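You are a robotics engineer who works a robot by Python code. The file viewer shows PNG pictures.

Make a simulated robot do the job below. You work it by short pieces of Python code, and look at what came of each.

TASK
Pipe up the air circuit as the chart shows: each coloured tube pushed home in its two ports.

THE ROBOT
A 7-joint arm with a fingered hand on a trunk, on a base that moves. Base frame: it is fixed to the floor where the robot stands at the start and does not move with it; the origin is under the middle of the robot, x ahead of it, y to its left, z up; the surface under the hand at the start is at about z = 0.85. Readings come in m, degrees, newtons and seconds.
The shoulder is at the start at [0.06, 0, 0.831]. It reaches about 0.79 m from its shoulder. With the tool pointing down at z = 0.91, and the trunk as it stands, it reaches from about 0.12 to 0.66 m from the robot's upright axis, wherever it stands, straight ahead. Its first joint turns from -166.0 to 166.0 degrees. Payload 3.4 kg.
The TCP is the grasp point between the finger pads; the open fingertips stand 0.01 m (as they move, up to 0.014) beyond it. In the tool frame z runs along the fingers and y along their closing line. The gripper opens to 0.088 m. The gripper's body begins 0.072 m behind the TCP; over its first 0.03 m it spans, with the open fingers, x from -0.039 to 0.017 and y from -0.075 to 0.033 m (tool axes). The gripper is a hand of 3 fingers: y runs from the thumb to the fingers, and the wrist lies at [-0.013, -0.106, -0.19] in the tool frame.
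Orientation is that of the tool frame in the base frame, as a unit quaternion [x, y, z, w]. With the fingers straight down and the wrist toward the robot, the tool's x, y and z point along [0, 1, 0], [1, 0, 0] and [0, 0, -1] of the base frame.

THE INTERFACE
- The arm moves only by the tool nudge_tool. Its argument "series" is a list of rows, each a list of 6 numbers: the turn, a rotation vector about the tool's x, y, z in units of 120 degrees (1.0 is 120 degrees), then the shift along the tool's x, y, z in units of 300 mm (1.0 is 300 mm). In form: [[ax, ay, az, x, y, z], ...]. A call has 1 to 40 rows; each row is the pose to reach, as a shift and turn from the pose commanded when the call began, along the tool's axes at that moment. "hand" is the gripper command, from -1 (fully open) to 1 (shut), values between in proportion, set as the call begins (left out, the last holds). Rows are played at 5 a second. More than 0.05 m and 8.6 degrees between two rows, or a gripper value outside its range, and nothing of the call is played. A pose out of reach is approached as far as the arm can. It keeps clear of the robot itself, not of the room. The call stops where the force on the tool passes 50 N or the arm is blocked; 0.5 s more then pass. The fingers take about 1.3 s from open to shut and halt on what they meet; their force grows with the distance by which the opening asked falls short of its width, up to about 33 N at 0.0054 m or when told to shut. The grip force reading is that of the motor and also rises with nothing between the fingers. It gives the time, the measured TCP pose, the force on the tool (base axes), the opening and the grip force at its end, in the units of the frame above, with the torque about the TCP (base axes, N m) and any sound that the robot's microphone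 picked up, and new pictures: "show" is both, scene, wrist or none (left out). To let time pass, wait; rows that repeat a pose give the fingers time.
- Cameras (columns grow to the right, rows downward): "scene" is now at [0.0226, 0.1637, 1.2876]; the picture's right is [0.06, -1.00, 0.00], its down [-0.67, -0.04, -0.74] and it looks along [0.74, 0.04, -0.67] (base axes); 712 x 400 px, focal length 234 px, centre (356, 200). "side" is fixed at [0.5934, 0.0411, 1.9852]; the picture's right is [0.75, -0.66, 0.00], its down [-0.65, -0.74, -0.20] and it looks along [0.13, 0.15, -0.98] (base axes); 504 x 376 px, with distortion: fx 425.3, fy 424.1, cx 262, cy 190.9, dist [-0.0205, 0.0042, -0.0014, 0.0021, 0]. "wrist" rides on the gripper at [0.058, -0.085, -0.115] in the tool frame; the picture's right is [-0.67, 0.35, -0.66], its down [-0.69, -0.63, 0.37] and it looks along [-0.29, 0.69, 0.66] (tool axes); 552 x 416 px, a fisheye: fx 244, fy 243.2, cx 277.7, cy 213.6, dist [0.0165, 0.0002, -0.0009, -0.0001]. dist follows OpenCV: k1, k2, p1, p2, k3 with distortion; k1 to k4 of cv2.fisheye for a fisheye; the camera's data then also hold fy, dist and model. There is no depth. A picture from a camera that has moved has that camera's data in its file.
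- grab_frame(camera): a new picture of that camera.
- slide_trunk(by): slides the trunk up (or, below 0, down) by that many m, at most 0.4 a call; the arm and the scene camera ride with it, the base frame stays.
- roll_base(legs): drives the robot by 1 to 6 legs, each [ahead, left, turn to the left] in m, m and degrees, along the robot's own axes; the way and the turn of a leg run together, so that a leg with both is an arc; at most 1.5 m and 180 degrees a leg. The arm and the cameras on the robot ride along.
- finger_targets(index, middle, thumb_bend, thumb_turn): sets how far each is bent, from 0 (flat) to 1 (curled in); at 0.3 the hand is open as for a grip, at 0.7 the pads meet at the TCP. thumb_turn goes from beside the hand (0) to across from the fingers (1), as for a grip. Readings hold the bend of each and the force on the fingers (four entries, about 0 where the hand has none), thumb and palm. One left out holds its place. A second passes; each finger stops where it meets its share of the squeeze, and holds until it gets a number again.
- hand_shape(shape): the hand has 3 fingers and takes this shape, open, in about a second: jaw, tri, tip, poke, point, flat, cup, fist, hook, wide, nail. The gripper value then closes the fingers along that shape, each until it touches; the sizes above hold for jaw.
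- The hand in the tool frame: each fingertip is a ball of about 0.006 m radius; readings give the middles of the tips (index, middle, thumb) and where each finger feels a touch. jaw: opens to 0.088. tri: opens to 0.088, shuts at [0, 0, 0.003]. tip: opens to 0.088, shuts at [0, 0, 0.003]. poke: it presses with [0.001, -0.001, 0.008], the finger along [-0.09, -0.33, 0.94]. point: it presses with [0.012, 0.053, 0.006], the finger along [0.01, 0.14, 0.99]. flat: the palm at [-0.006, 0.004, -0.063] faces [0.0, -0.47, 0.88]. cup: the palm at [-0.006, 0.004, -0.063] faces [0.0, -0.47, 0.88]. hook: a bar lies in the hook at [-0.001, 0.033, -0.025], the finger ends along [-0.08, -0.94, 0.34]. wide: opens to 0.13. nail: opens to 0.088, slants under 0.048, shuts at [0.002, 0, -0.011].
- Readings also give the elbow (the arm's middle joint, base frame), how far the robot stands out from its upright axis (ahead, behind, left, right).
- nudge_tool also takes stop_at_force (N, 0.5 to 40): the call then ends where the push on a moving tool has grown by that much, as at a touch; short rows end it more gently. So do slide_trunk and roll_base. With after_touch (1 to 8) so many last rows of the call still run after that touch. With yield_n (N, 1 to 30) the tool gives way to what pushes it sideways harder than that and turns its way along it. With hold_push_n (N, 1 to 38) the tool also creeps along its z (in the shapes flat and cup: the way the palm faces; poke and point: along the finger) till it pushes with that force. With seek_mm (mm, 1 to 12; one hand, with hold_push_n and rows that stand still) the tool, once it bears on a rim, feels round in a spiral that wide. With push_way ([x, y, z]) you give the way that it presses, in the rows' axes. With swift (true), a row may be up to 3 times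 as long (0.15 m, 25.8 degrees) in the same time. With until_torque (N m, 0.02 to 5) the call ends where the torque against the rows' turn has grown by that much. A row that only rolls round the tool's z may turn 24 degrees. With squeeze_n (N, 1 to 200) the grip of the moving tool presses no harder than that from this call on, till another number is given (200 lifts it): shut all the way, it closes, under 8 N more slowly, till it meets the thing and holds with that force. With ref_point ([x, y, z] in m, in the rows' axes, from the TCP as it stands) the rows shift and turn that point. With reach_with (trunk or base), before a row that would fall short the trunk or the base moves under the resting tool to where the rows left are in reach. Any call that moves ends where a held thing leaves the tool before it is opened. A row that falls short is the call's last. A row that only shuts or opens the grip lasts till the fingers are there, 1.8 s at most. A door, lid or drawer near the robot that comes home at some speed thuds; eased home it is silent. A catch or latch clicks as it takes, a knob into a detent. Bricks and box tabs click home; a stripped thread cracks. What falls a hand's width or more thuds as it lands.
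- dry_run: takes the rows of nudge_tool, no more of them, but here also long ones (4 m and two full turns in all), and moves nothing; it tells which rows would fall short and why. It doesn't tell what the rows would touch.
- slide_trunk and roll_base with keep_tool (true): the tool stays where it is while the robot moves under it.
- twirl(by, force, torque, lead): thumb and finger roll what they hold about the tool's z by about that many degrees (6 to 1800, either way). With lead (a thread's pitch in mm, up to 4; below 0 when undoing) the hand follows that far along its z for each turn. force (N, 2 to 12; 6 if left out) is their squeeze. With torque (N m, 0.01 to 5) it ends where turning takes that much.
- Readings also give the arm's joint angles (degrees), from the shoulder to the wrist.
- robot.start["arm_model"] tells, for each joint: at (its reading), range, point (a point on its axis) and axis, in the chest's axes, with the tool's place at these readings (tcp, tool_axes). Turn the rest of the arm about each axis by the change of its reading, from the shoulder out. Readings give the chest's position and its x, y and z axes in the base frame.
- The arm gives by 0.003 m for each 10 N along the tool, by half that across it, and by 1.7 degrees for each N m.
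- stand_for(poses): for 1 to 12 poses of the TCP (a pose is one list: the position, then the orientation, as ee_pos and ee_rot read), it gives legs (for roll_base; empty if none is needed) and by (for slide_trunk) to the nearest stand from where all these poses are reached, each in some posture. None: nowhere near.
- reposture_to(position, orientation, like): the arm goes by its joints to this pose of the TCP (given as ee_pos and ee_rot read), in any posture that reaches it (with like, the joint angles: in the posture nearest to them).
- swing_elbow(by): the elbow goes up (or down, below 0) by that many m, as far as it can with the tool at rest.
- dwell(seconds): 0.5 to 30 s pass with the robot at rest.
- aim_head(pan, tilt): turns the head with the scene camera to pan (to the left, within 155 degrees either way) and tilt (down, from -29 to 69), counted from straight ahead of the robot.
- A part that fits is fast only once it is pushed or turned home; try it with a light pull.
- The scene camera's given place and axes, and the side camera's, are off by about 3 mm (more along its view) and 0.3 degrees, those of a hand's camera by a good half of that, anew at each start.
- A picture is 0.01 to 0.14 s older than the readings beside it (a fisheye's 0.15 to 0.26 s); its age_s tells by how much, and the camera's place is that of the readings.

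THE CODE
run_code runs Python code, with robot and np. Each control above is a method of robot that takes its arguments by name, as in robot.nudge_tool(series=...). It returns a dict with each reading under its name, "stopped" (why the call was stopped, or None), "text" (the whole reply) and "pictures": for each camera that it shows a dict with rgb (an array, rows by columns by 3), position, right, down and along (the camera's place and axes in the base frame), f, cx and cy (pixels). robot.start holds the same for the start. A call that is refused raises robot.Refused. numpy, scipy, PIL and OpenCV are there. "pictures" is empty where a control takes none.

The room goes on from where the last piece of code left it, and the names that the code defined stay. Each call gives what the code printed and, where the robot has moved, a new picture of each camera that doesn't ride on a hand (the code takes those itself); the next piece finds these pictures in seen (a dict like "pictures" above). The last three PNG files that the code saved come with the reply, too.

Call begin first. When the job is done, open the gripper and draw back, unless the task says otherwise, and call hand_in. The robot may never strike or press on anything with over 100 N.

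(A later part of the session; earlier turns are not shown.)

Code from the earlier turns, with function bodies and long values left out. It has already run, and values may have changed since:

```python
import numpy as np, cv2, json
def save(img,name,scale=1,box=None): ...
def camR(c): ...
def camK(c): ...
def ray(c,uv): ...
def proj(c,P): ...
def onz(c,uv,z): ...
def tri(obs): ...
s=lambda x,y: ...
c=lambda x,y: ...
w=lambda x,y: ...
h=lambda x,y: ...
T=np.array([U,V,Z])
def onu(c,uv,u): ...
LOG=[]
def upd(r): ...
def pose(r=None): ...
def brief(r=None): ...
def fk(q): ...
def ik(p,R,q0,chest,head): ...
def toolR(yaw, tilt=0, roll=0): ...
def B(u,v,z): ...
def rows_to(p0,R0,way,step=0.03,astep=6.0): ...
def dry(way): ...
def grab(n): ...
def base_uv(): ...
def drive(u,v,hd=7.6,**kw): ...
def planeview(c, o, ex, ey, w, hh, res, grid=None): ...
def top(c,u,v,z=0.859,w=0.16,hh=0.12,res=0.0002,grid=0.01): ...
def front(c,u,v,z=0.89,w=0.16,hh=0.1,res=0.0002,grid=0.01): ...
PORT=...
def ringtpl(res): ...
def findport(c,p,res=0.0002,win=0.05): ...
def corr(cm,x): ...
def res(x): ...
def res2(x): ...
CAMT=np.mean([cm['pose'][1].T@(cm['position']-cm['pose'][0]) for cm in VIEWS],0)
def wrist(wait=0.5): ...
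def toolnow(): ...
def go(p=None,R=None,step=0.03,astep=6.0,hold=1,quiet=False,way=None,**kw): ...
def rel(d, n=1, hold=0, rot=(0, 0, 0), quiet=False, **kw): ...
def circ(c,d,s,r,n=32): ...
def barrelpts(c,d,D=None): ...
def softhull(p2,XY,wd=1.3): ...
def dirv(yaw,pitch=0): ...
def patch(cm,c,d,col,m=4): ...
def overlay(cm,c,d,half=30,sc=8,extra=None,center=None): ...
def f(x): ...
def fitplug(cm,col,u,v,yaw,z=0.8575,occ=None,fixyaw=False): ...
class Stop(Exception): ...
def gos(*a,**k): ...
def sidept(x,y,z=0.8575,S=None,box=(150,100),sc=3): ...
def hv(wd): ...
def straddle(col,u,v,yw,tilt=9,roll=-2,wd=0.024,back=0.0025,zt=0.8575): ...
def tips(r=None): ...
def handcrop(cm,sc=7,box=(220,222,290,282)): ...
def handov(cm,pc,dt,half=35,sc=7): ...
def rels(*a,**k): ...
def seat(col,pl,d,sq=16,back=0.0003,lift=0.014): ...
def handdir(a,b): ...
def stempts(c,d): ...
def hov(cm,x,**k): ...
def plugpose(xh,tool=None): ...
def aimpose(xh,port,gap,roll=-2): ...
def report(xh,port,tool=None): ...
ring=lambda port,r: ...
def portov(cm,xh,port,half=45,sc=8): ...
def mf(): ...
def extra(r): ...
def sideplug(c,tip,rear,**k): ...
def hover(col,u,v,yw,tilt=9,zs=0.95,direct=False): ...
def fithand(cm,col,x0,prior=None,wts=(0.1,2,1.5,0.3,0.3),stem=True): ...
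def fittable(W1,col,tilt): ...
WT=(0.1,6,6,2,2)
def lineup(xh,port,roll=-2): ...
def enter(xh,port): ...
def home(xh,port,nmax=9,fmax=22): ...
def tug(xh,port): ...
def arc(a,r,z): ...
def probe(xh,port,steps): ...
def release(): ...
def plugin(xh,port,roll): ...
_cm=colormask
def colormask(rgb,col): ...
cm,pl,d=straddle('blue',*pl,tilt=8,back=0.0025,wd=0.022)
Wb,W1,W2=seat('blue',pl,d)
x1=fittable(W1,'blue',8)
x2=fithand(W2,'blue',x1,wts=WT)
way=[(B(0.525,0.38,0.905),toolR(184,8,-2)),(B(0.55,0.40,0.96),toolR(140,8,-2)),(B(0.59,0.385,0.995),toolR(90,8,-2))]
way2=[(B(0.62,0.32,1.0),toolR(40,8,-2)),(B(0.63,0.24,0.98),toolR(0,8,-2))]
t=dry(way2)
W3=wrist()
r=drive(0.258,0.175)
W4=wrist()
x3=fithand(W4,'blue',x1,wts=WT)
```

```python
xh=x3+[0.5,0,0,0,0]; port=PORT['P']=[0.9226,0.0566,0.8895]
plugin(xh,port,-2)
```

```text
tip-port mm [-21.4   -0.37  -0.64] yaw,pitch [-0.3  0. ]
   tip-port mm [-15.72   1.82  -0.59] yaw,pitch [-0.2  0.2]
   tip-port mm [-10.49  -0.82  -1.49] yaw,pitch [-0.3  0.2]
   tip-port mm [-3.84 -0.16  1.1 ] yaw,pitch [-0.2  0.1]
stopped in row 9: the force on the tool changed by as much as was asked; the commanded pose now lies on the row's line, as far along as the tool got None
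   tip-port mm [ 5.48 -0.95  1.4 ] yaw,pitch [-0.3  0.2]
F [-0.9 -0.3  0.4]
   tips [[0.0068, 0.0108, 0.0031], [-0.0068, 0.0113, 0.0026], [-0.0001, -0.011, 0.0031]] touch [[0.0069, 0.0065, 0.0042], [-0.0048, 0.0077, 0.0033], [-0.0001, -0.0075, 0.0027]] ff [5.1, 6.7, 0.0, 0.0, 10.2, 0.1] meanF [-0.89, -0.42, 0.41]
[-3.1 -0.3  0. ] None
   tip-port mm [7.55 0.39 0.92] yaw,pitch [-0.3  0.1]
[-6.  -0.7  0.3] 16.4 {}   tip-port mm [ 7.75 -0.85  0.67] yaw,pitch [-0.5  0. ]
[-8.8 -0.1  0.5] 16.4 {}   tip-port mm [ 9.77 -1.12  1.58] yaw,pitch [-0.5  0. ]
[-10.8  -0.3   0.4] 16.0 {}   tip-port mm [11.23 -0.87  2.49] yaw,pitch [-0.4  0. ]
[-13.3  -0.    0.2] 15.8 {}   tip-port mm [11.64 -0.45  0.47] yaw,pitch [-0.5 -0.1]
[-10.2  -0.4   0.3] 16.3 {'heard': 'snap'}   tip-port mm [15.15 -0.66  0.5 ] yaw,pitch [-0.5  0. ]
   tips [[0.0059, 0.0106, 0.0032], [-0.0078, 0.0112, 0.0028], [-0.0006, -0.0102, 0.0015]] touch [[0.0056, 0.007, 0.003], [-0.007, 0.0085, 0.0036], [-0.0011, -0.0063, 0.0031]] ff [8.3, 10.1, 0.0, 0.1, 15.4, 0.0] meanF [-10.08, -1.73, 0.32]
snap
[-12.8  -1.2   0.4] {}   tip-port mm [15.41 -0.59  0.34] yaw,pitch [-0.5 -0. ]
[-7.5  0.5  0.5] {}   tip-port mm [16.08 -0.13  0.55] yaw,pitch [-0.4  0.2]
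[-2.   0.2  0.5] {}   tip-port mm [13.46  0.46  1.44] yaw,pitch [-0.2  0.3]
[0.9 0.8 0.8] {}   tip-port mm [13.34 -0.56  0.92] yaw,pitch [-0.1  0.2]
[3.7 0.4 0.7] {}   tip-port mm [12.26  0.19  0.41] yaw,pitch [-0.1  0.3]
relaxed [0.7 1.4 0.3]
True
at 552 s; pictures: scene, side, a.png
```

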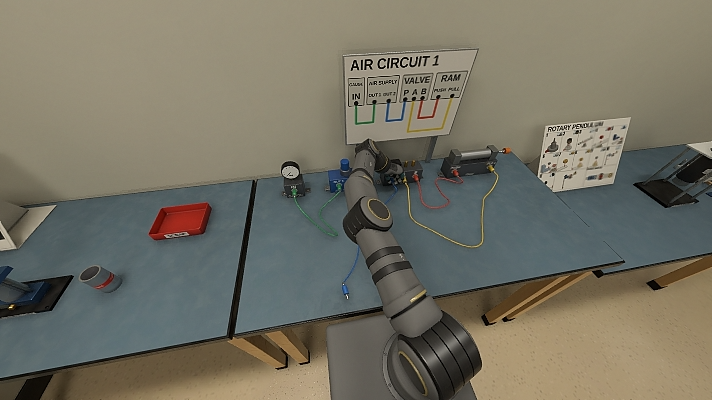

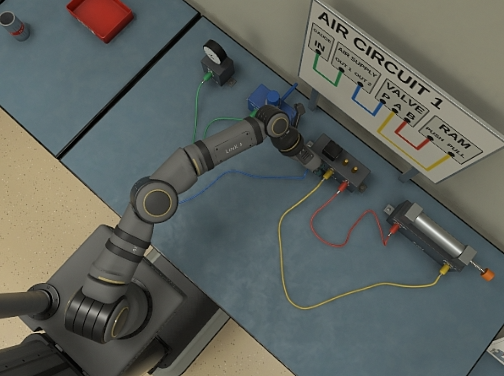

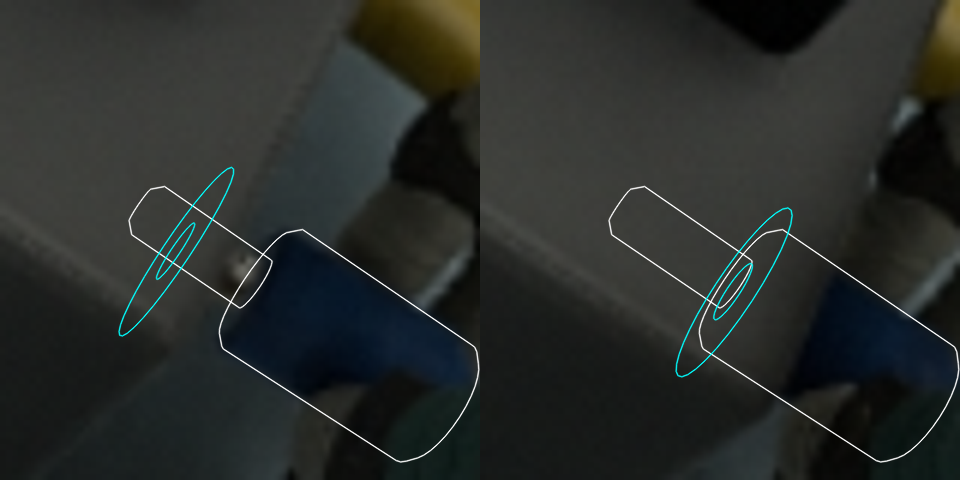

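```python
release()
gos(B(0.83,0.056,0.96),toolR(10,20,-2))
W=wrist(); save(top(W,0.90,0.031,0.8892,w=0.12,hh=0.08,res=0.000125),'a.png')
gos(B(0.76,0.22,0.99),toolR(70,8,-2),quiet=True)
r=drive(0.10,0.19); assert not r['stopped']
way=[(B(0.56,0.26,0.98),toolR(130,8,-2)),(B(0.54,0.28,0.95),toolR(183,8,-2))]
t=dry(way); print(t); assert t.startswith('every')
gos(way=way,step=0.02,astep=6)
W=wrist(); save(W['rgb'],'b.png',2); save(top(W,0.53,0.30,0.8575,w=0.16,hh=0.12),'c.png')
```

```text
[0.2 0.4 0.5] {}
None {}
t 557.8 uvz [0.8313 0.0562 0.9617] F [-0.2 -0.7 -0.1] M [-0.02 -0.01  0.01] w 0.0281 gf 0.0 q [-46.0, 48.7, -65.7, 99.1, 16.6, 28.9, 75.0] stop None
   extra {"joints allow a turn about the tool's z of": [110.0, -250.0]}
   err mm [0.7 0.8 1.9] deg [0.14 0.26 0.02]
t 562.7 uvz [0.608  0.2396 0.9906] F [0.4 0.4 1.1] M [-0.01  0.01  0.02] w 0.0281 gf 0.1 q [-67.9, 11.9, -62.6, 121.4, -6.7, 15.2, 37.9] stop None
base (array([0.1048, 0.1869]), 7.9)
every row is in reach
fingertips at the last pose, as now bent (base frame): [[0.487, 0.369, 0.949], [0.502, 0.372, 0.946], [0.503, 0.328, 0.946]]
t 566.9 uvz [0.5404 0.2802 0.9499] F [-0.   0.7 -0.2] M [0.01 0.01 0.02] w 0.0281 gf 0.1 q [-13.9, 29.4, -20.7, 99.1, 49.1, 76.1, -118.2] stop None
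   extra {"joints allow a turn about the tool's z of": [70.0, -110.0]}
   err mm [-0.1 -0.9 -0.8] deg [-0.15  0.16  0.06]
at 567 s; pictures: scene, side, a.png, b.png, c.png
```

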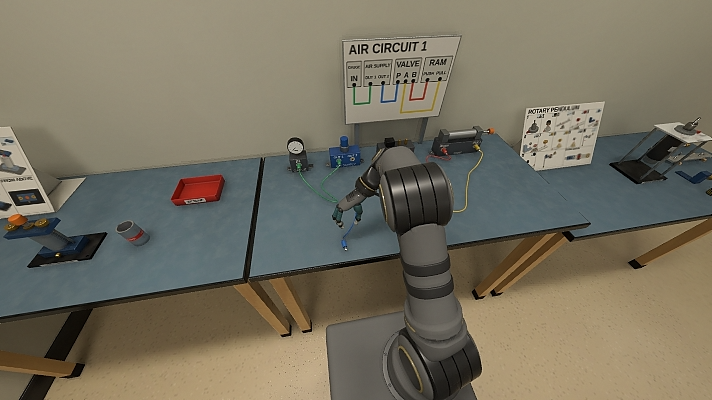

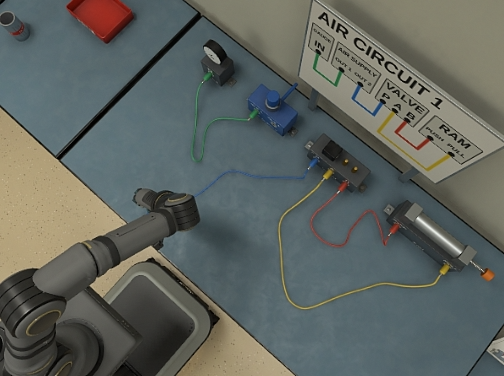

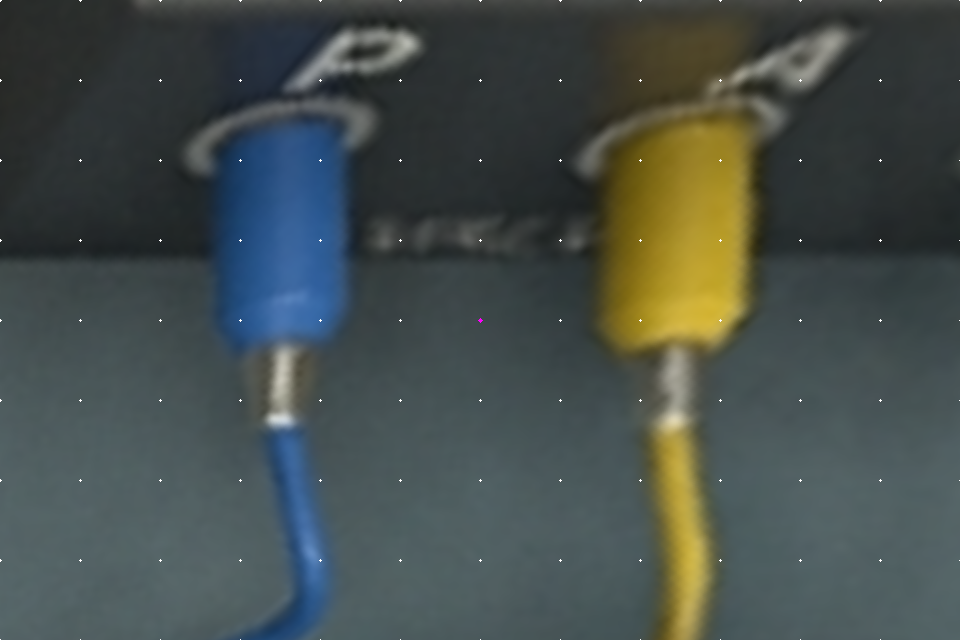

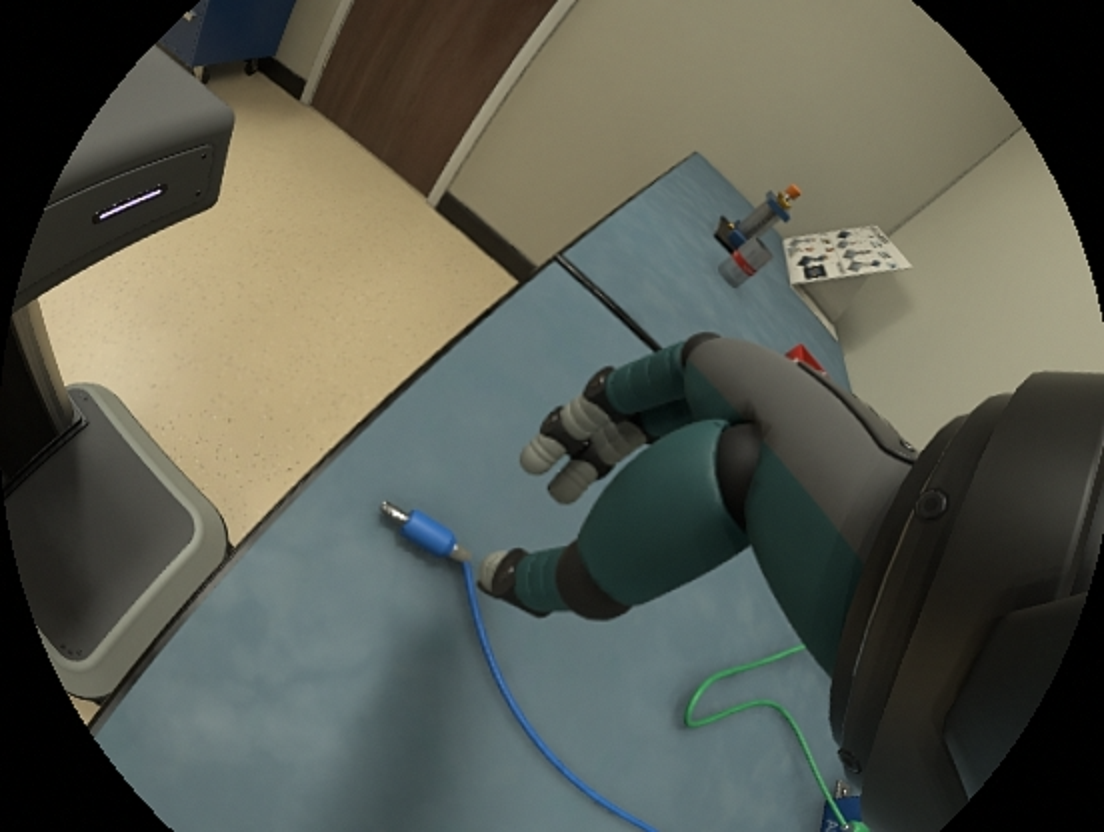

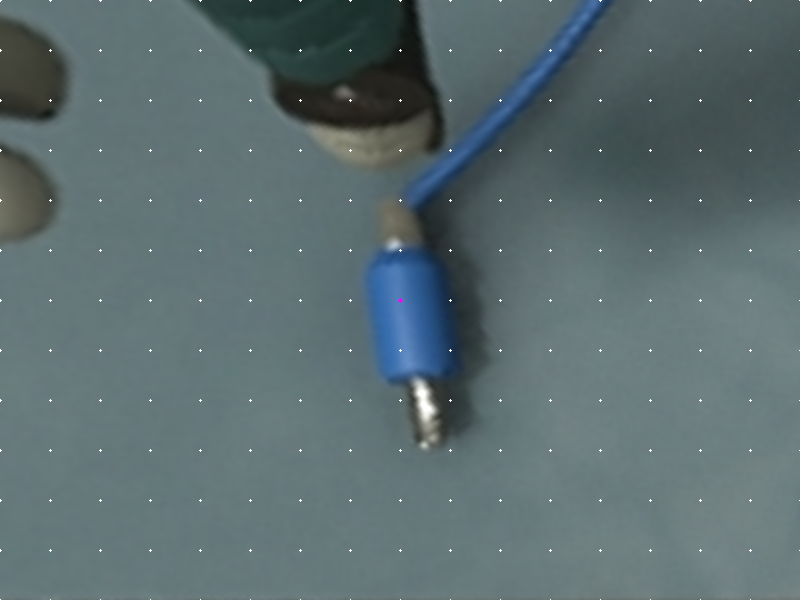

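```python
W,pl=hover('blue',0.527,0.2975,188,tilt=8,direct=True)
cm,pl,d=straddle('blue',*pl,tilt=8,back=0.0015,wd=0.022)
Wb,W1,W2=seat('blue',pl,d)
x1=fittable(W1,'blue',8); x2=fithand(W2,'blue',x1,wts=WT); print(x1,x2)
save(np.hstack([hov(c_,x_,sc=6) for c_,x_ in zip((W1,W2),(x1,x2))]),'a.png')
```

```text
t 568.6 uvz [0.5405 0.2872 0.8992] F [ 0.3  0.3 -0.2] M [-0.01  0.    0.  ] w 0.0281 gf 0.0 q [-12.8, 36.9, -17.6, 97.7, 50.3, 72.9, -125.1] stop None
   extra {"joints allow a turn about the tool's z of": [80.0, -120.0]}
   err mm [ 0.6  0.1 -0.8] deg [ 0.06 -0.29 -0.11]
hover fit (np.float64(0.5276977416442223), np.float64(0.29852369011378505), np.float64(188.7099386245549))
plug 0.5281 0.2976 187.3 shift [0.8863 0.0229 0.    ] z 0.868883055319076
fz 0.8
   tips [[0.0067, 0.0129, 0.0025], [-0.0071, 0.0132, 0.0037], [0.0003, -0.0132, 0.0023]] touch [None, [-0.0098, 0.0084, 0.0065], [-0.0006, -0.0068, 0.0017]] ff [0.1, 1.6, 0.1, 0.1, 0.4, 0.1] meanF [-0.08, 0.36, 0.8]
z 0.861329709235766 in tool [0.0016 0.0011 0.0041] yaw 186.59986012848864
t 577.1 uvz [0.5298 0.2982 0.8599] F [-0.8  0.4  0.4] M [ 0.05 -0.04  0.04] w 0.0129 gf 11.6 q [-12.8, 40.6, -15.1, 100.0, 52.2, 68.0, -128.7] stop None
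   extra {'mean force': [-0.02, 0.26, 1.21], 'touch': [[0.0064, 0.0085, 0.0027], [-0.0077, 0.0076, 0.003], [0.0003, -0.0075, 0.0015]], "joints allow a turn about the tool's z of": [90.0, -120.0]}
   tips [[0.0078, 0.012, 0.0035], [-0.0081, 0.0104, 0.0019], [-0.0001, -0.011, 0.0025]] touch [[0.0064, 0.0085, 0.0027], [-0.0077, 0.0076, 0.003], [0.0003, -0.0075, 0.0015]] ff [4.7, 4.5, 0.1, 0.0, 8.5, 0.0] meanF [-0.02, 0.26, 1.21]
   tips [[0.0065, 0.0109, 0.0028], [-0.0079, 0.0111, 0.0029], [-0.0013, -0.0105, 0.0012]] touch [[0.0076, 0.008, 0.0024], [-0.0073, 0.0081, 0.0026], [-0.0005, -0.0073, 0.0015]] ff [4.4, 4.8, 0.0, 0.0, 9.4, 0.1] meanF [0.11, 0.53, -0.05]
[ 1.4793  0.2914  4.2994 -0.1154  8.0046] [ 0.826   0.1832  4.3548 -0.6561  8.5241]
at 579 s; pictures: scene, side, a.png
```

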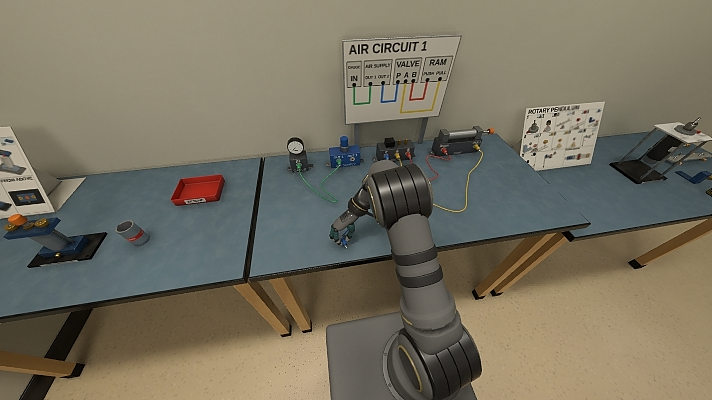

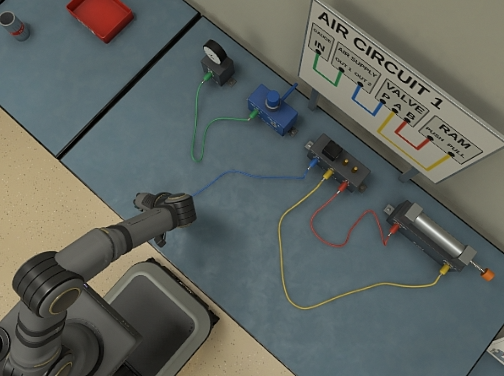

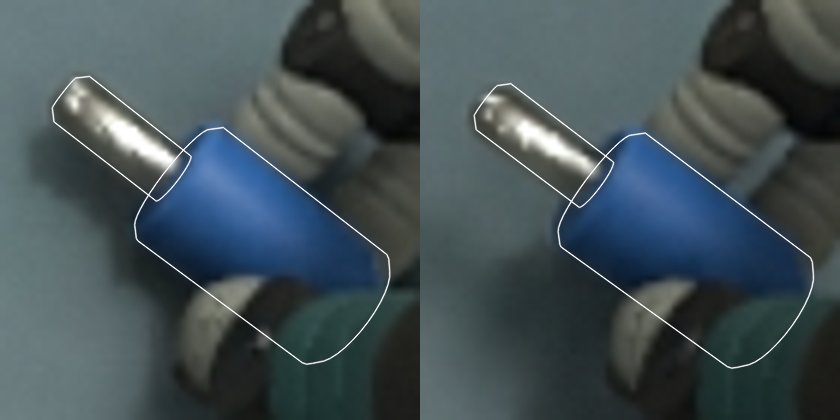

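```python
way=[(B(0.54,0.295,0.905),toolR(184,8,-2)),(B(0.585,0.275,0.96),toolR(140,8,-2)),(B(0.63,0.255,1.0),toolR(90,8,-2))]
t=dry(way); print(t); assert t.startswith('every')
gos(way=way,step=0.013,astep=5,hold=0); tips()
way2=[(B(0.65,0.24,1.01),toolR(40,8,-2)),(B(0.655,0.225,1.01),toolR(0,8,-2))]
t=dry(way2); print(t); assert t.startswith('every')
gos(way=way2,step=0.013,astep=5,hold=0); tips()
W3=wrist(); x3=fithand(W3,'blue',x1,wts=WT); print(x3); save(hov(W3,x3),'a.png'); save(W3['rgb'],'b.png',2)
save(grab('scene')['rgb'],'c.png',5,(280,130,460,270))
```

```text
every row is in reach
fingertips at the last pose, as now bent (base frame): [[0.6, 0.345, 0.998], [0.603, 0.33, 0.996], [0.579, 0.334, 0.999]]
t 584.4 uvz [0.6313 0.256  1.0002] F [0.1 0.7 0.1] M [0. 0. 0.] w 0.0131 gf 11.1 q [-37.0, 11.8, -35.6, 114.5, 33.8, 18.9, -21.3] stop None
   extra {'touch': [[0.0062, 0.0083, 0.0031], [-0.0077, 0.0079, 0.003], [0.0002, -0.0059, 0.0023]], "joints allow a turn about the tool's z of": [0.0, 0.0]}
   err mm [ 1.  -0.3  0.2] deg [0.19 0.15 0.05]
   tips [[0.0055, 0.0112, 0.0029], [-0.008, 0.0112, 0.0027], [0.0002, -0.0113, 0.0024]] touch [[0.0062, 0.0083, 0.0031], [-0.0077, 0.0079, 0.003], [0.0002, -0.0059, 0.0023]] ff [4.6, 4.7, 0.0, 0.1, 9.2, 0.1] meanF None
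every row is in reach
fingertips at the last pose, as now bent (base frame): [[0.626, 0.298, 1.008], [0.613, 0.296, 1.006], [0.617, 0.319, 1.007]]
t 588.7 uvz [0.6542 0.2258 1.0102] F [ 0.1 -0.8  0. ] M [-0.02  0.03  0.01] w 0.0132 gf 11.3 q [-61.6, 62.7, -80.2, 78.1, 23.2, 73.0, 86.4] stop None
   extra {'touch': [[0.0066, 0.0069, 0.0027], [-0.006, 0.0079, 0.003], [-0.0004, -0.0076, 0.002]], "joints allow a turn about the tool's z of": [50.0, -90.0]}
   err mm [ 0.3  0.7 -0.4] deg [0.01 0.   0.05]
   tips [[0.007, 0.0115, 0.0031], [-0.0065, 0.0105, 0.0027], [-0.0016, -0.0109, 0.002]] touch [[0.0066, 0.0069, 0.0027], [-0.006, 0.0079, 0.003], [-0.0004, -0.0076, 0.002]] ff [3.8, 5.5, 0.1, 0.1, 9.3, 0.0] meanF None
[ 0.9068 -0.048   4.5463 -0.8203  8.6418]
at 589 s; pictures: scene, side, a.png, b.png, c.png
```

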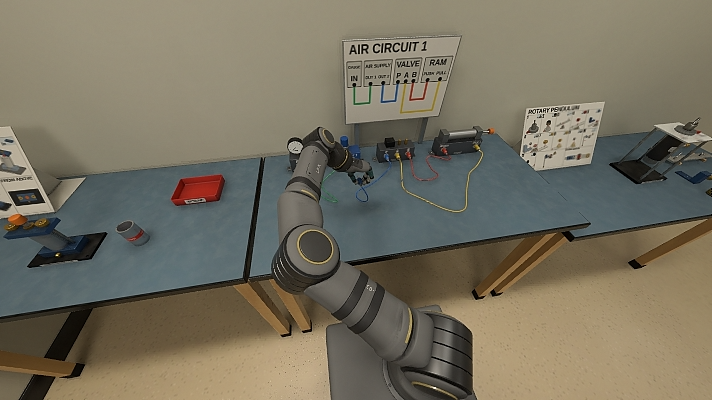

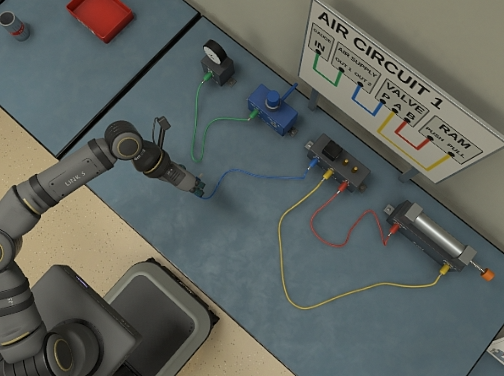

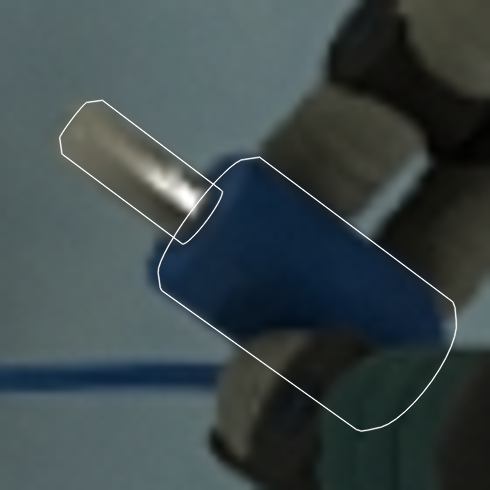

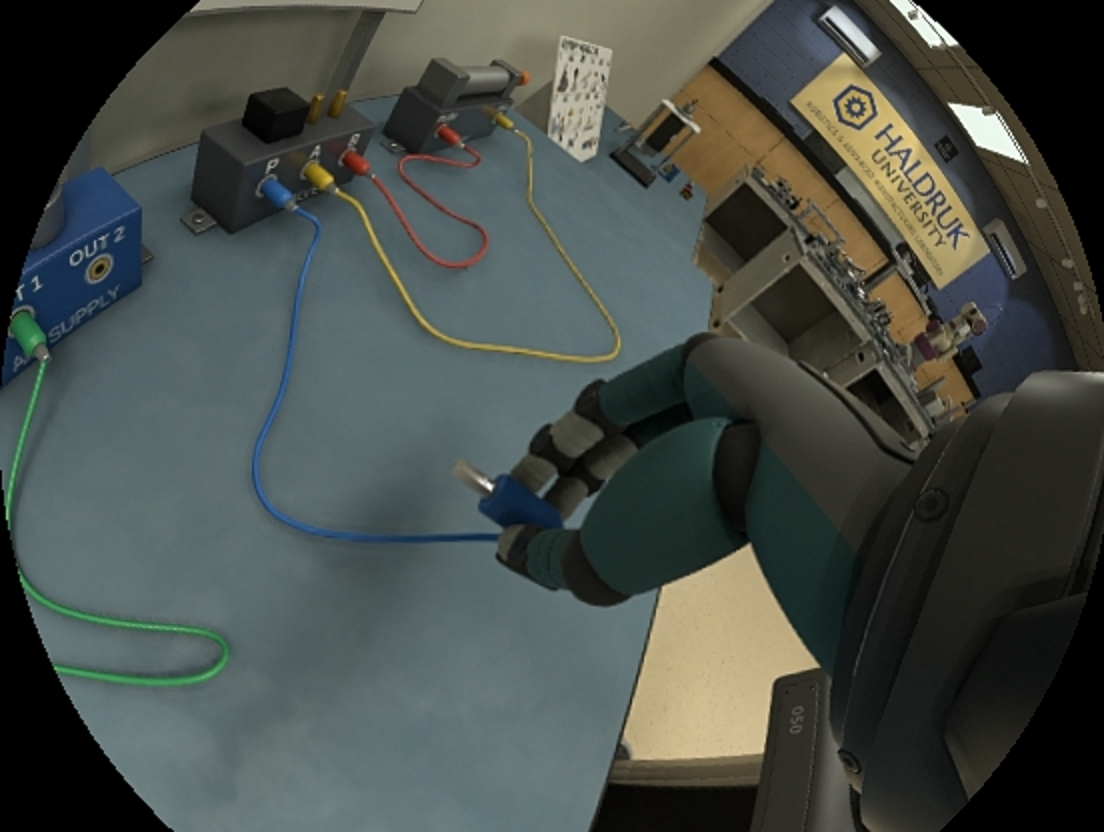

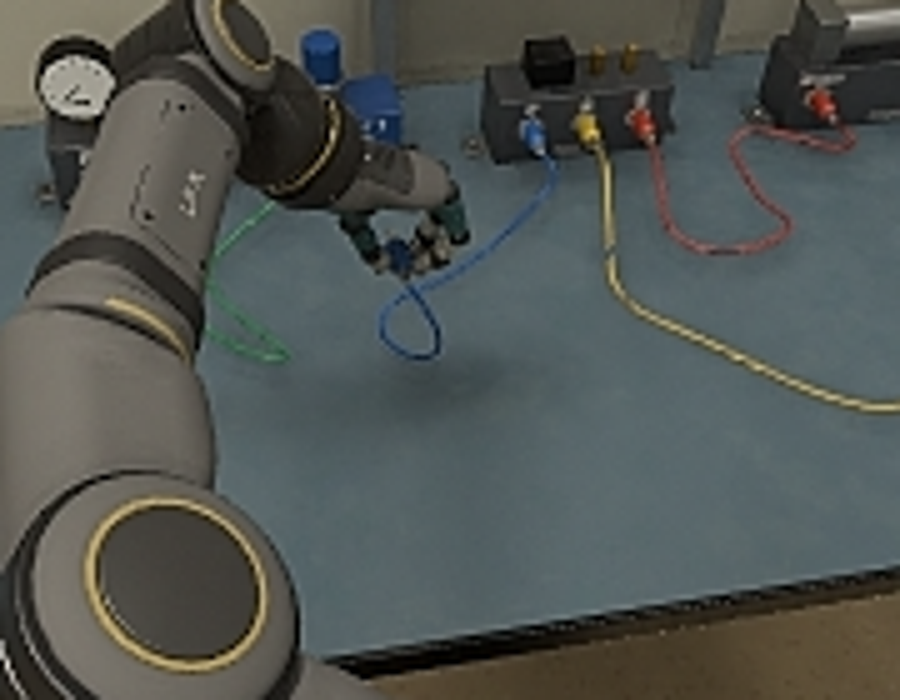

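```python
gos(B(0.65,0.255,0.99),toolR(0,8,-2),step=0.013,hold=0,quiet=True)
r=drive(0.258,0.205); assert not r['stopped']; tips()
gos(way=[(B(0.825,0.24,0.94),toolR(0,8,5)),(B(0.84,0.2064,0.896),toolR(0,8,8))],step=0.01); tips()
W4=wrist(); x3=fithand(W4,'blue',x1,wts=WT); print(x3); print(findport(W4,PORT['O2']))
save(hov(W4,x3),'a.png'); save(W4['rgb'],'b.png',2)
p,R=aimpose(x3,PORT['O2'],-0.02,8); print(dry([(p,R)]), 'cam',T@(p+R@CAMT))
print('knob top',T@tri([s(820,293),c(386,396),w(497,131)])[0])
```

```text
t 592.0 uvz [0.8029 0.2733 0.9898] F [-0.1  0.2 -0.1] M [-0.01  0.    0.02] w 0.0132 gf 11.6 q [-64.4, 65.7, -80.0, 77.8, 25.4, 74.3, 89.4] stop None
   extra {'touch': [[0.0078, 0.0072, 0.0023], [-0.0059, 0.0076, 0.0033], [0.0002, -0.0067, 0.002]]}
base (array([0.2556, 0.2097]), 7.9)
   tips [[0.007, 0.0115, 0.0031], [-0.0065, 0.0105, 0.0027], [-0.0005, -0.0104, 0.0016]] touch [[0.0078, 0.0072, 0.0023], [-0.0059, 0.0076, 0.0033], [0.0002, -0.0067, 0.002]] ff [4.3, 4.9, 0.0, 0.0, 9.1, 0.0] meanF None
t 595.0 uvz [0.8415 0.2061 0.8972] F [-0.4  0.8  0.2] M [-0.01 -0.01  0.  ] w 0.0132 gf 11.4 q [-47.9, 68.2, -68.0, 77.9, 34.8, 59.6, 82.5] stop None
   extra {'touch': [[0.0078, 0.0072, 0.0021], [-0.006, 0.0085, 0.0032], [0.0004, -0.0072, 0.0026]], "joints allow a turn about the tool's z of": [50.0, -210.0]}
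   err mm [ 1.1 -0.2  0.7] deg [-0.05 -0.19 -0.  ]
   tips [[0.007, 0.0115, 0.0031], [-0.0065, 0.0105, 0.0027], [-0.0005, -0.0104, 0.0016]] touch [[0.0078, 0.0072, 0.0021], [-0.006, 0.0085, 0.0032], [0.0004, -0.0072, 0.0026]] ff [4.1, 4.9, 0.0, 0.1, 9.0, 0.0] meanF None
[ 1.4888 -0.0235  4.5249 -0.6474  8.5185]
(0.8607789278030396, array([163.1166, 180.7295]), array([0.9223, 0.2056, 0.8865]))
every row is in reach
fingertips at the last pose, as now bent (base frame): [[0.886, 0.315, 0.889], [0.872, 0.314, 0.887], [0.876, 0.336, 0.892]] cam [0.9545 0.2727 1.0257]
knob top [0.9528 0.2396 0.9768]
at 596 s; pictures: scene, side, a.png, b.png
```

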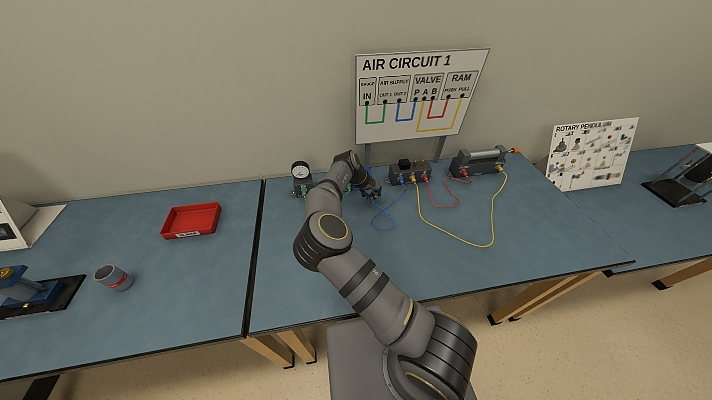

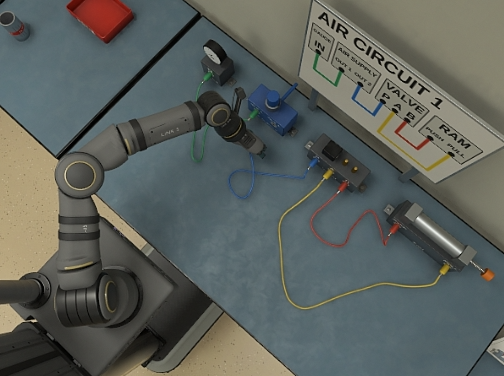

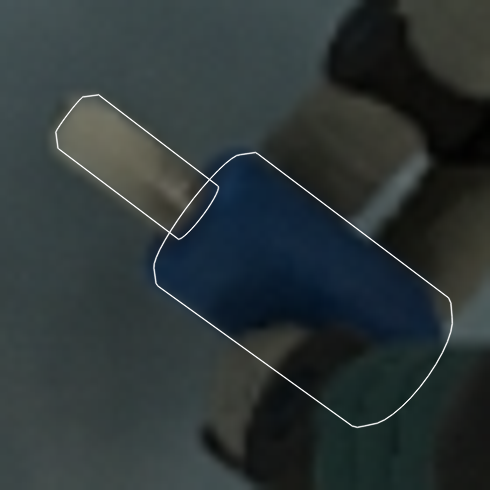

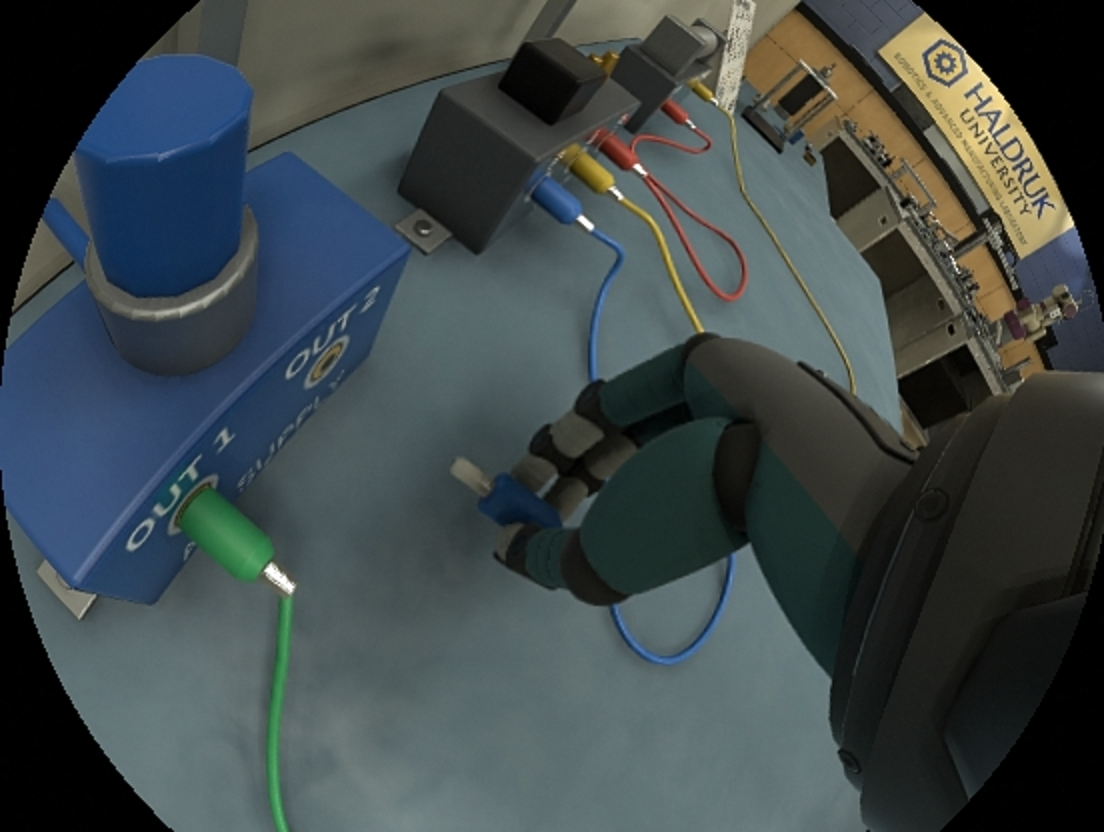

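```python
xh=x3+[0.4,0,0,0,0]; port=PORT['O2']=[0.9220,0.2064,0.8892]
plugin(xh,port,6)
```

```text
tip-port mm [-21.2    0.26   1.15] yaw,pitch [ 0.1 -0.2]
   tip-port mm [-17.06  -0.41  -0.19] yaw,pitch [ 0.2 -0.1]
   tip-port mm [-11.19   0.34  -1.12] yaw,pitch [0.2 0. ]
   tip-port mm [-3.73  0.46 -1.31] yaw,pitch [ 0.2 -0.1]
stopped in row 9: the force on the tool changed by as much as was asked; the commanded pose now lies on the row's line, as far along as the tool got None
   tip-port mm [ 5.41 -0.12 -0.64] yaw,pitch [ 0.3 -0. ]
F [-1.7 -0.9 -0.1]
   tips [[0.007, 0.0115, 0.0031], [-0.0082, 0.0108, 0.0019], [-0.0009, -0.0117, 0.0023]] touch [[0.007, 0.0081, 0.003], [-0.0064, 0.0077, 0.0018], [-0.0005, -0.0069, 0.0022]] ff [6.9, 6.8, 0.1, 0.1, 12.8, 0.0] meanF [-1.62, -1.09, -0.11]
[-3.8 -0.5  0.2] None
   tip-port mm [ 8.01 -0.92  0.16] yaw,pitch [ 0.2 -0.2]
[-4.8 -0.6 -0.1] 15.9 {}   tip-port mm [ 8.27  0.03 -0.21] yaw,pitch [ 0.2 -0.1]
[-6.8  0.   0.3] 15.9 {}   tip-port mm [10.21 -1.01 -0.22] yaw,pitch [ 0.2 -0.3]
[-9.5 -0.7  0.4] 16.1 {}   tip-port mm [11.64 -0.88 -0.85] yaw,pitch [ 0.2 -0.2]
[-11.3  -0.5  -0. ] 16.2 {}   tip-port mm [11.9  -1.64 -1.7 ] yaw,pitch [ 0.1 -0.3]
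[-13.7  -0.7   0.2] 16.2 {}   tip-port mm [13.99 -0.84  0.62] yaw,pitch [ 0.2 -0.4]
[-10.6  -0.2   0.7] 16.0 {'heard': 'snap'}   tip-port mm [17.66 -0.83 -0.66] yaw,pitch [ 0.2 -0.2]
   tips [[0.0067, 0.011, 0.0034], [-0.0083, 0.0103, 0.003], [-0.0019, -0.0112, 0.0015]] touch [[0.0057, 0.0066, 0.0036], [-0.0079, 0.008, 0.0019], [-0.0025, -0.0076, 0.0022]] ff [7.3, 6.8, 0.0, 0.0, 14.3, 0.0] meanF [-10.48, -1.61, 0.69]
snap
[-12.9   0.2   0.4] {}   tip-port mm [18.95 -0.23 -0.04] yaw,pitch [ 0.1 -0.3]
[-7.8 -0.7  0.4] {}   tip-port mm [16.73 -0.64 -0.84] yaw,pitch [ 0.3 -0.2]
[-2.6  0.4  0.7] {}   tip-port mm [15.15 -0.26  0.03] yaw,pitch [ 0.4 -0.1]
[1.  0.2 0.7] {}   tip-port mm [14.07 -0.11 -0.14] yaw,pitch [ 0.4 -0. ]
[2.9 1.  1.1] {}   tip-port mm [12.89  0.17 -0.88] yaw,pitch [ 0.3 -0.1]
relaxed [0.1 1.  0.8]
True
at 614 s; pictures: scene, side, a.png
```

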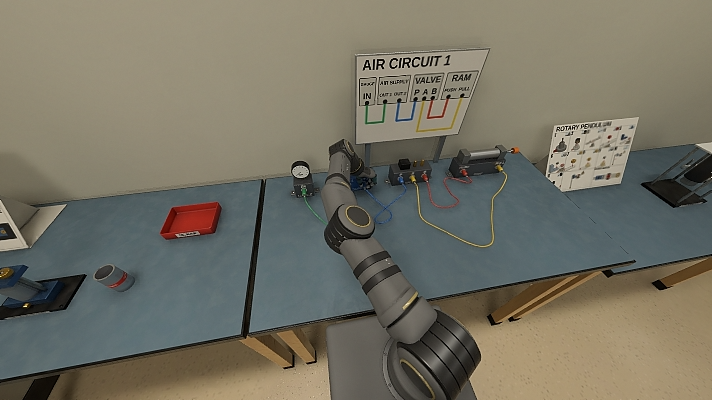

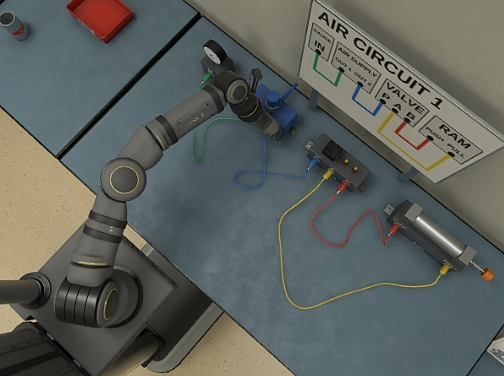

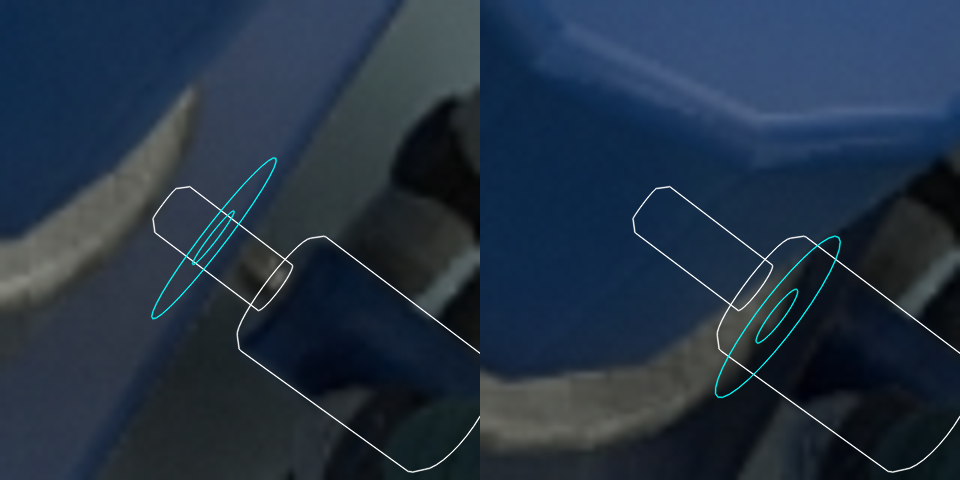

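```python
release()
gos(B(0.83,0.20,0.96),toolR(10,20,0),quiet=True)
W=wrist(); A1=top(W,0.90,0.2364,0.8892,w=0.12,hh=0.07,res=0.0002)
gos(B(0.79,0.36,0.98),toolR(25,20,15),quiet=True)
W=wrist(); A0=top(W,0.90,0.4364,0.8892,w=0.12,hh=0.07,res=0.0002)
gos(B(0.79,0.10,0.98),toolR(15,20,0),quiet=True)
r=drive(0.23,-0.02); assert not r['stopped']
gos(B(0.80,-0.01,0.97),toolR(20,20,0),quiet=True)
W=wrist(); A2=top(W,0.90,0.006,0.8892,w=0.15,hh=0.07,res=0.0002)
gos(B(0.80,-0.29,0.97),toolR(25,20,0),quiet=True)
W=wrist(); A3=np.hstack([top(W,0.90,v_,0.8892,w=0.045,hh=0.07,res=0.0002) for v_ in (-0.2137,-0.3737)])
save(np.vstack([np.hstack([A0,A1]),np.hstack([A2,A3])]),'a.png')
gos(B(0.64,-0.20,1.08),toolR(60,8,0),hand=-1,quiet=True)
r=drive(0.05,-0.02); assert not r['stopped']
upd(robot.aim_head(pan=-5,tilt=38)); upd(robot.dwell(seconds=3)); brief()
save(grab('side')['rgb'],'b.png',3)
print([ (r['time'],r['heard']) for r in LOG if r.get('heard')])
print('max force',max(np.linalg.norm(r['contact_force']) for r in LOG if 'contact_force' in r))
print({r['stopped'].split(':',1)[-1][:60] for r in LOG if r.get('stopped')})
```

```text
[-0.   0.1  0.4] {}
None {}
t 627.6 uvz [ 0.766  -0.1323  0.9812] F [ 0.7 -0.6  0.4] M [-0.02 -0.01 -0.04] w 0.0304 gf 0.2 q [-57.2, 42.5, -76.7, 111.7, 28.2, 26.0, 56.4] stop None
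base (array([ 0.2347, -0.0264]), 8.0)
t 637.5 uvz [ 0.4574 -0.1915  1.079 ] F [ 0.3  0.8 -0.1] M [-0.02 -0.04  0.  ] w 0.0812 gf 0.1 q [-12.7, -17.4, -39.8, 122.8, -9.3, 33.2, 9.4] stop None
base (array([ 0.0542, -0.0208]), 8.2)
t 641.7 uvz [ 0.4579 -0.1914  1.0789] F [ 0.1  0.2 -1.1] M [0.02 0.02 0.02] w 0.0812 gf 0.1 q [-12.7, -17.4, -39.8, 122.8, -9.3, 33.2, 9.4] stop None
   extra {'mean force': [-0.04, -0.07, -0.06]}
[(176.2, 'snap'), (225.2, 'snap'), (280.1, 'snap'), (381.9, 'snap'), (433.9, 'snap'), (483.3, 'snap'), (547.1, 'snap'), (608.8, 'snap')]
max force 15.67577749267959
{' the force on the tool changed by as much as was asked; the ', ' the held thing left the tool; the commanded pose is now the'}
at 642 s; pictures: scene, side, a.png, b.png
```

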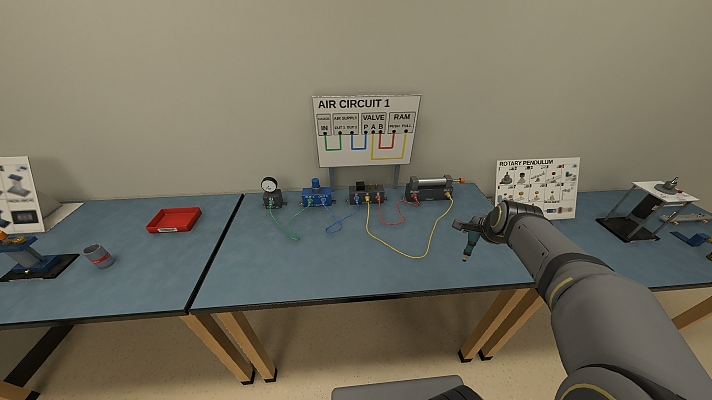

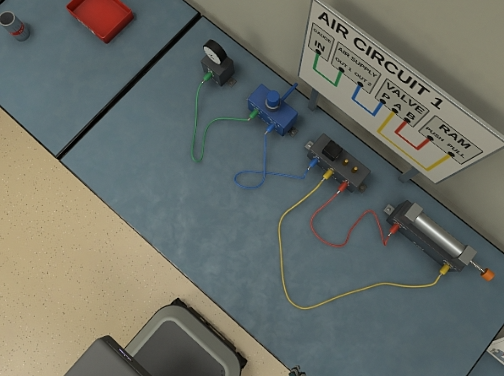

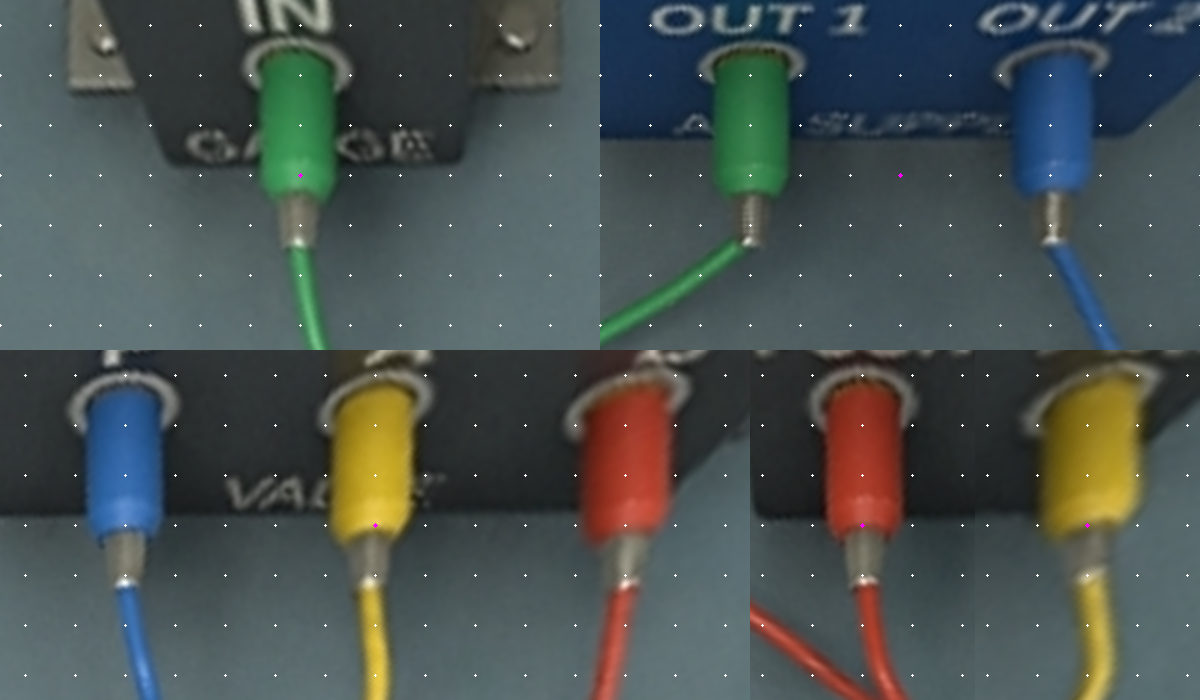

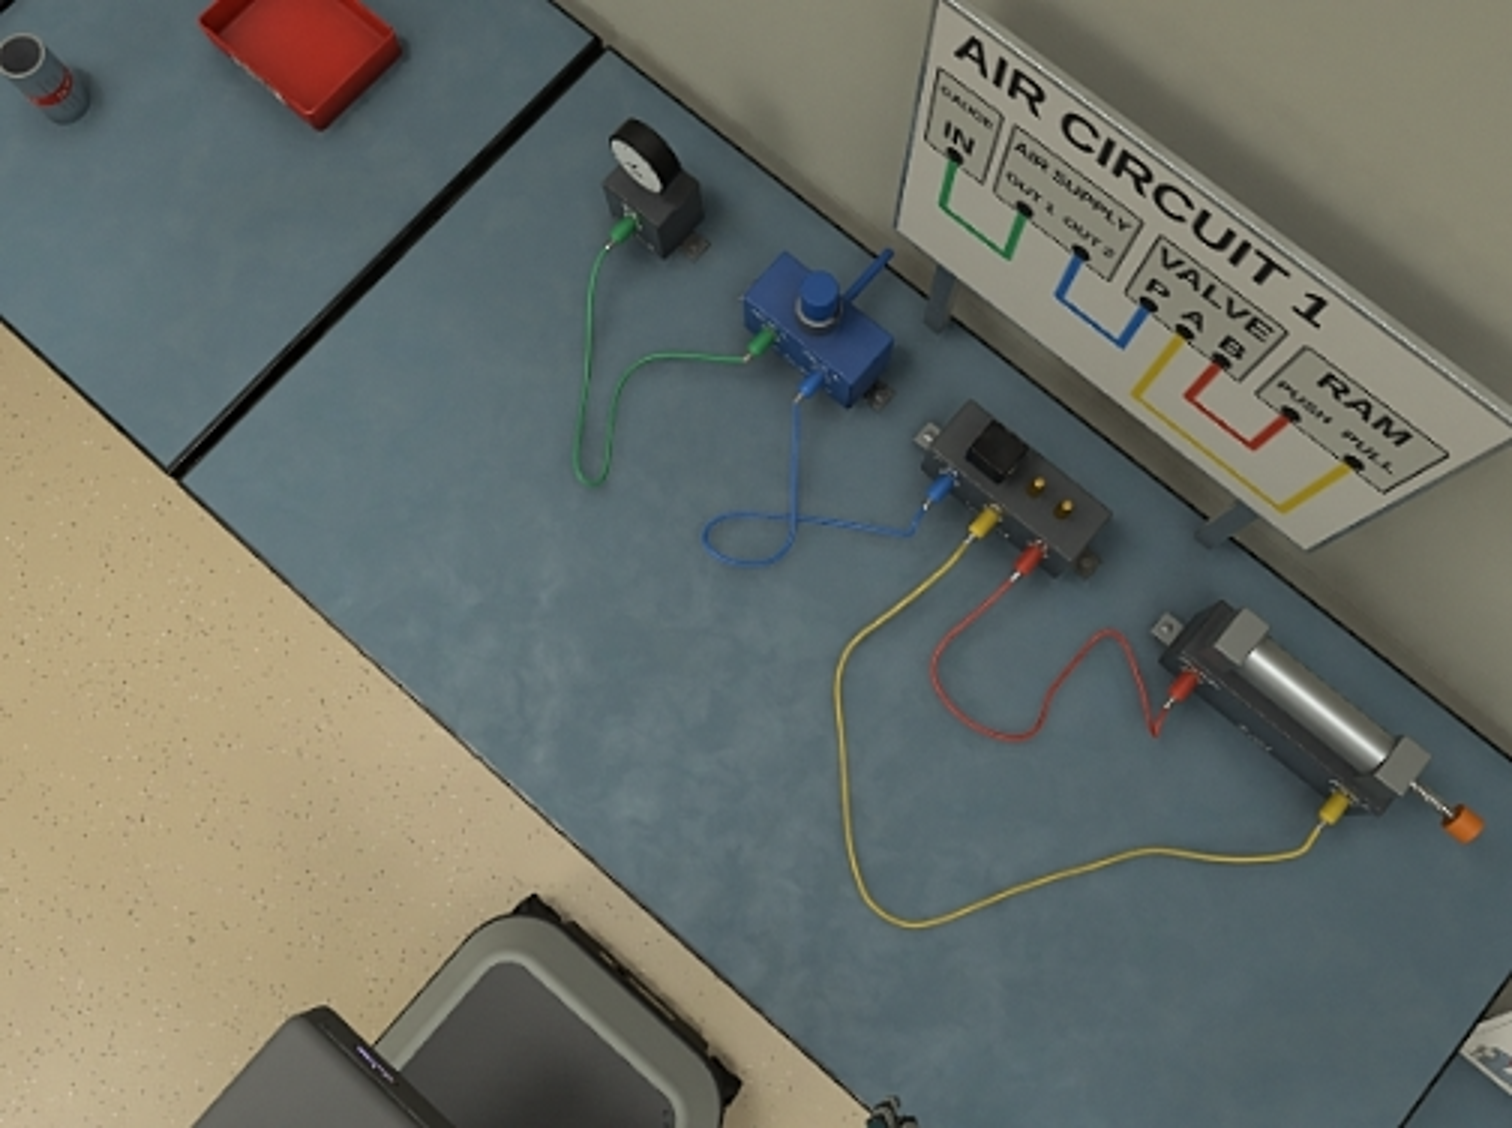

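Request:
hand_in()

```text
Handed in.
```

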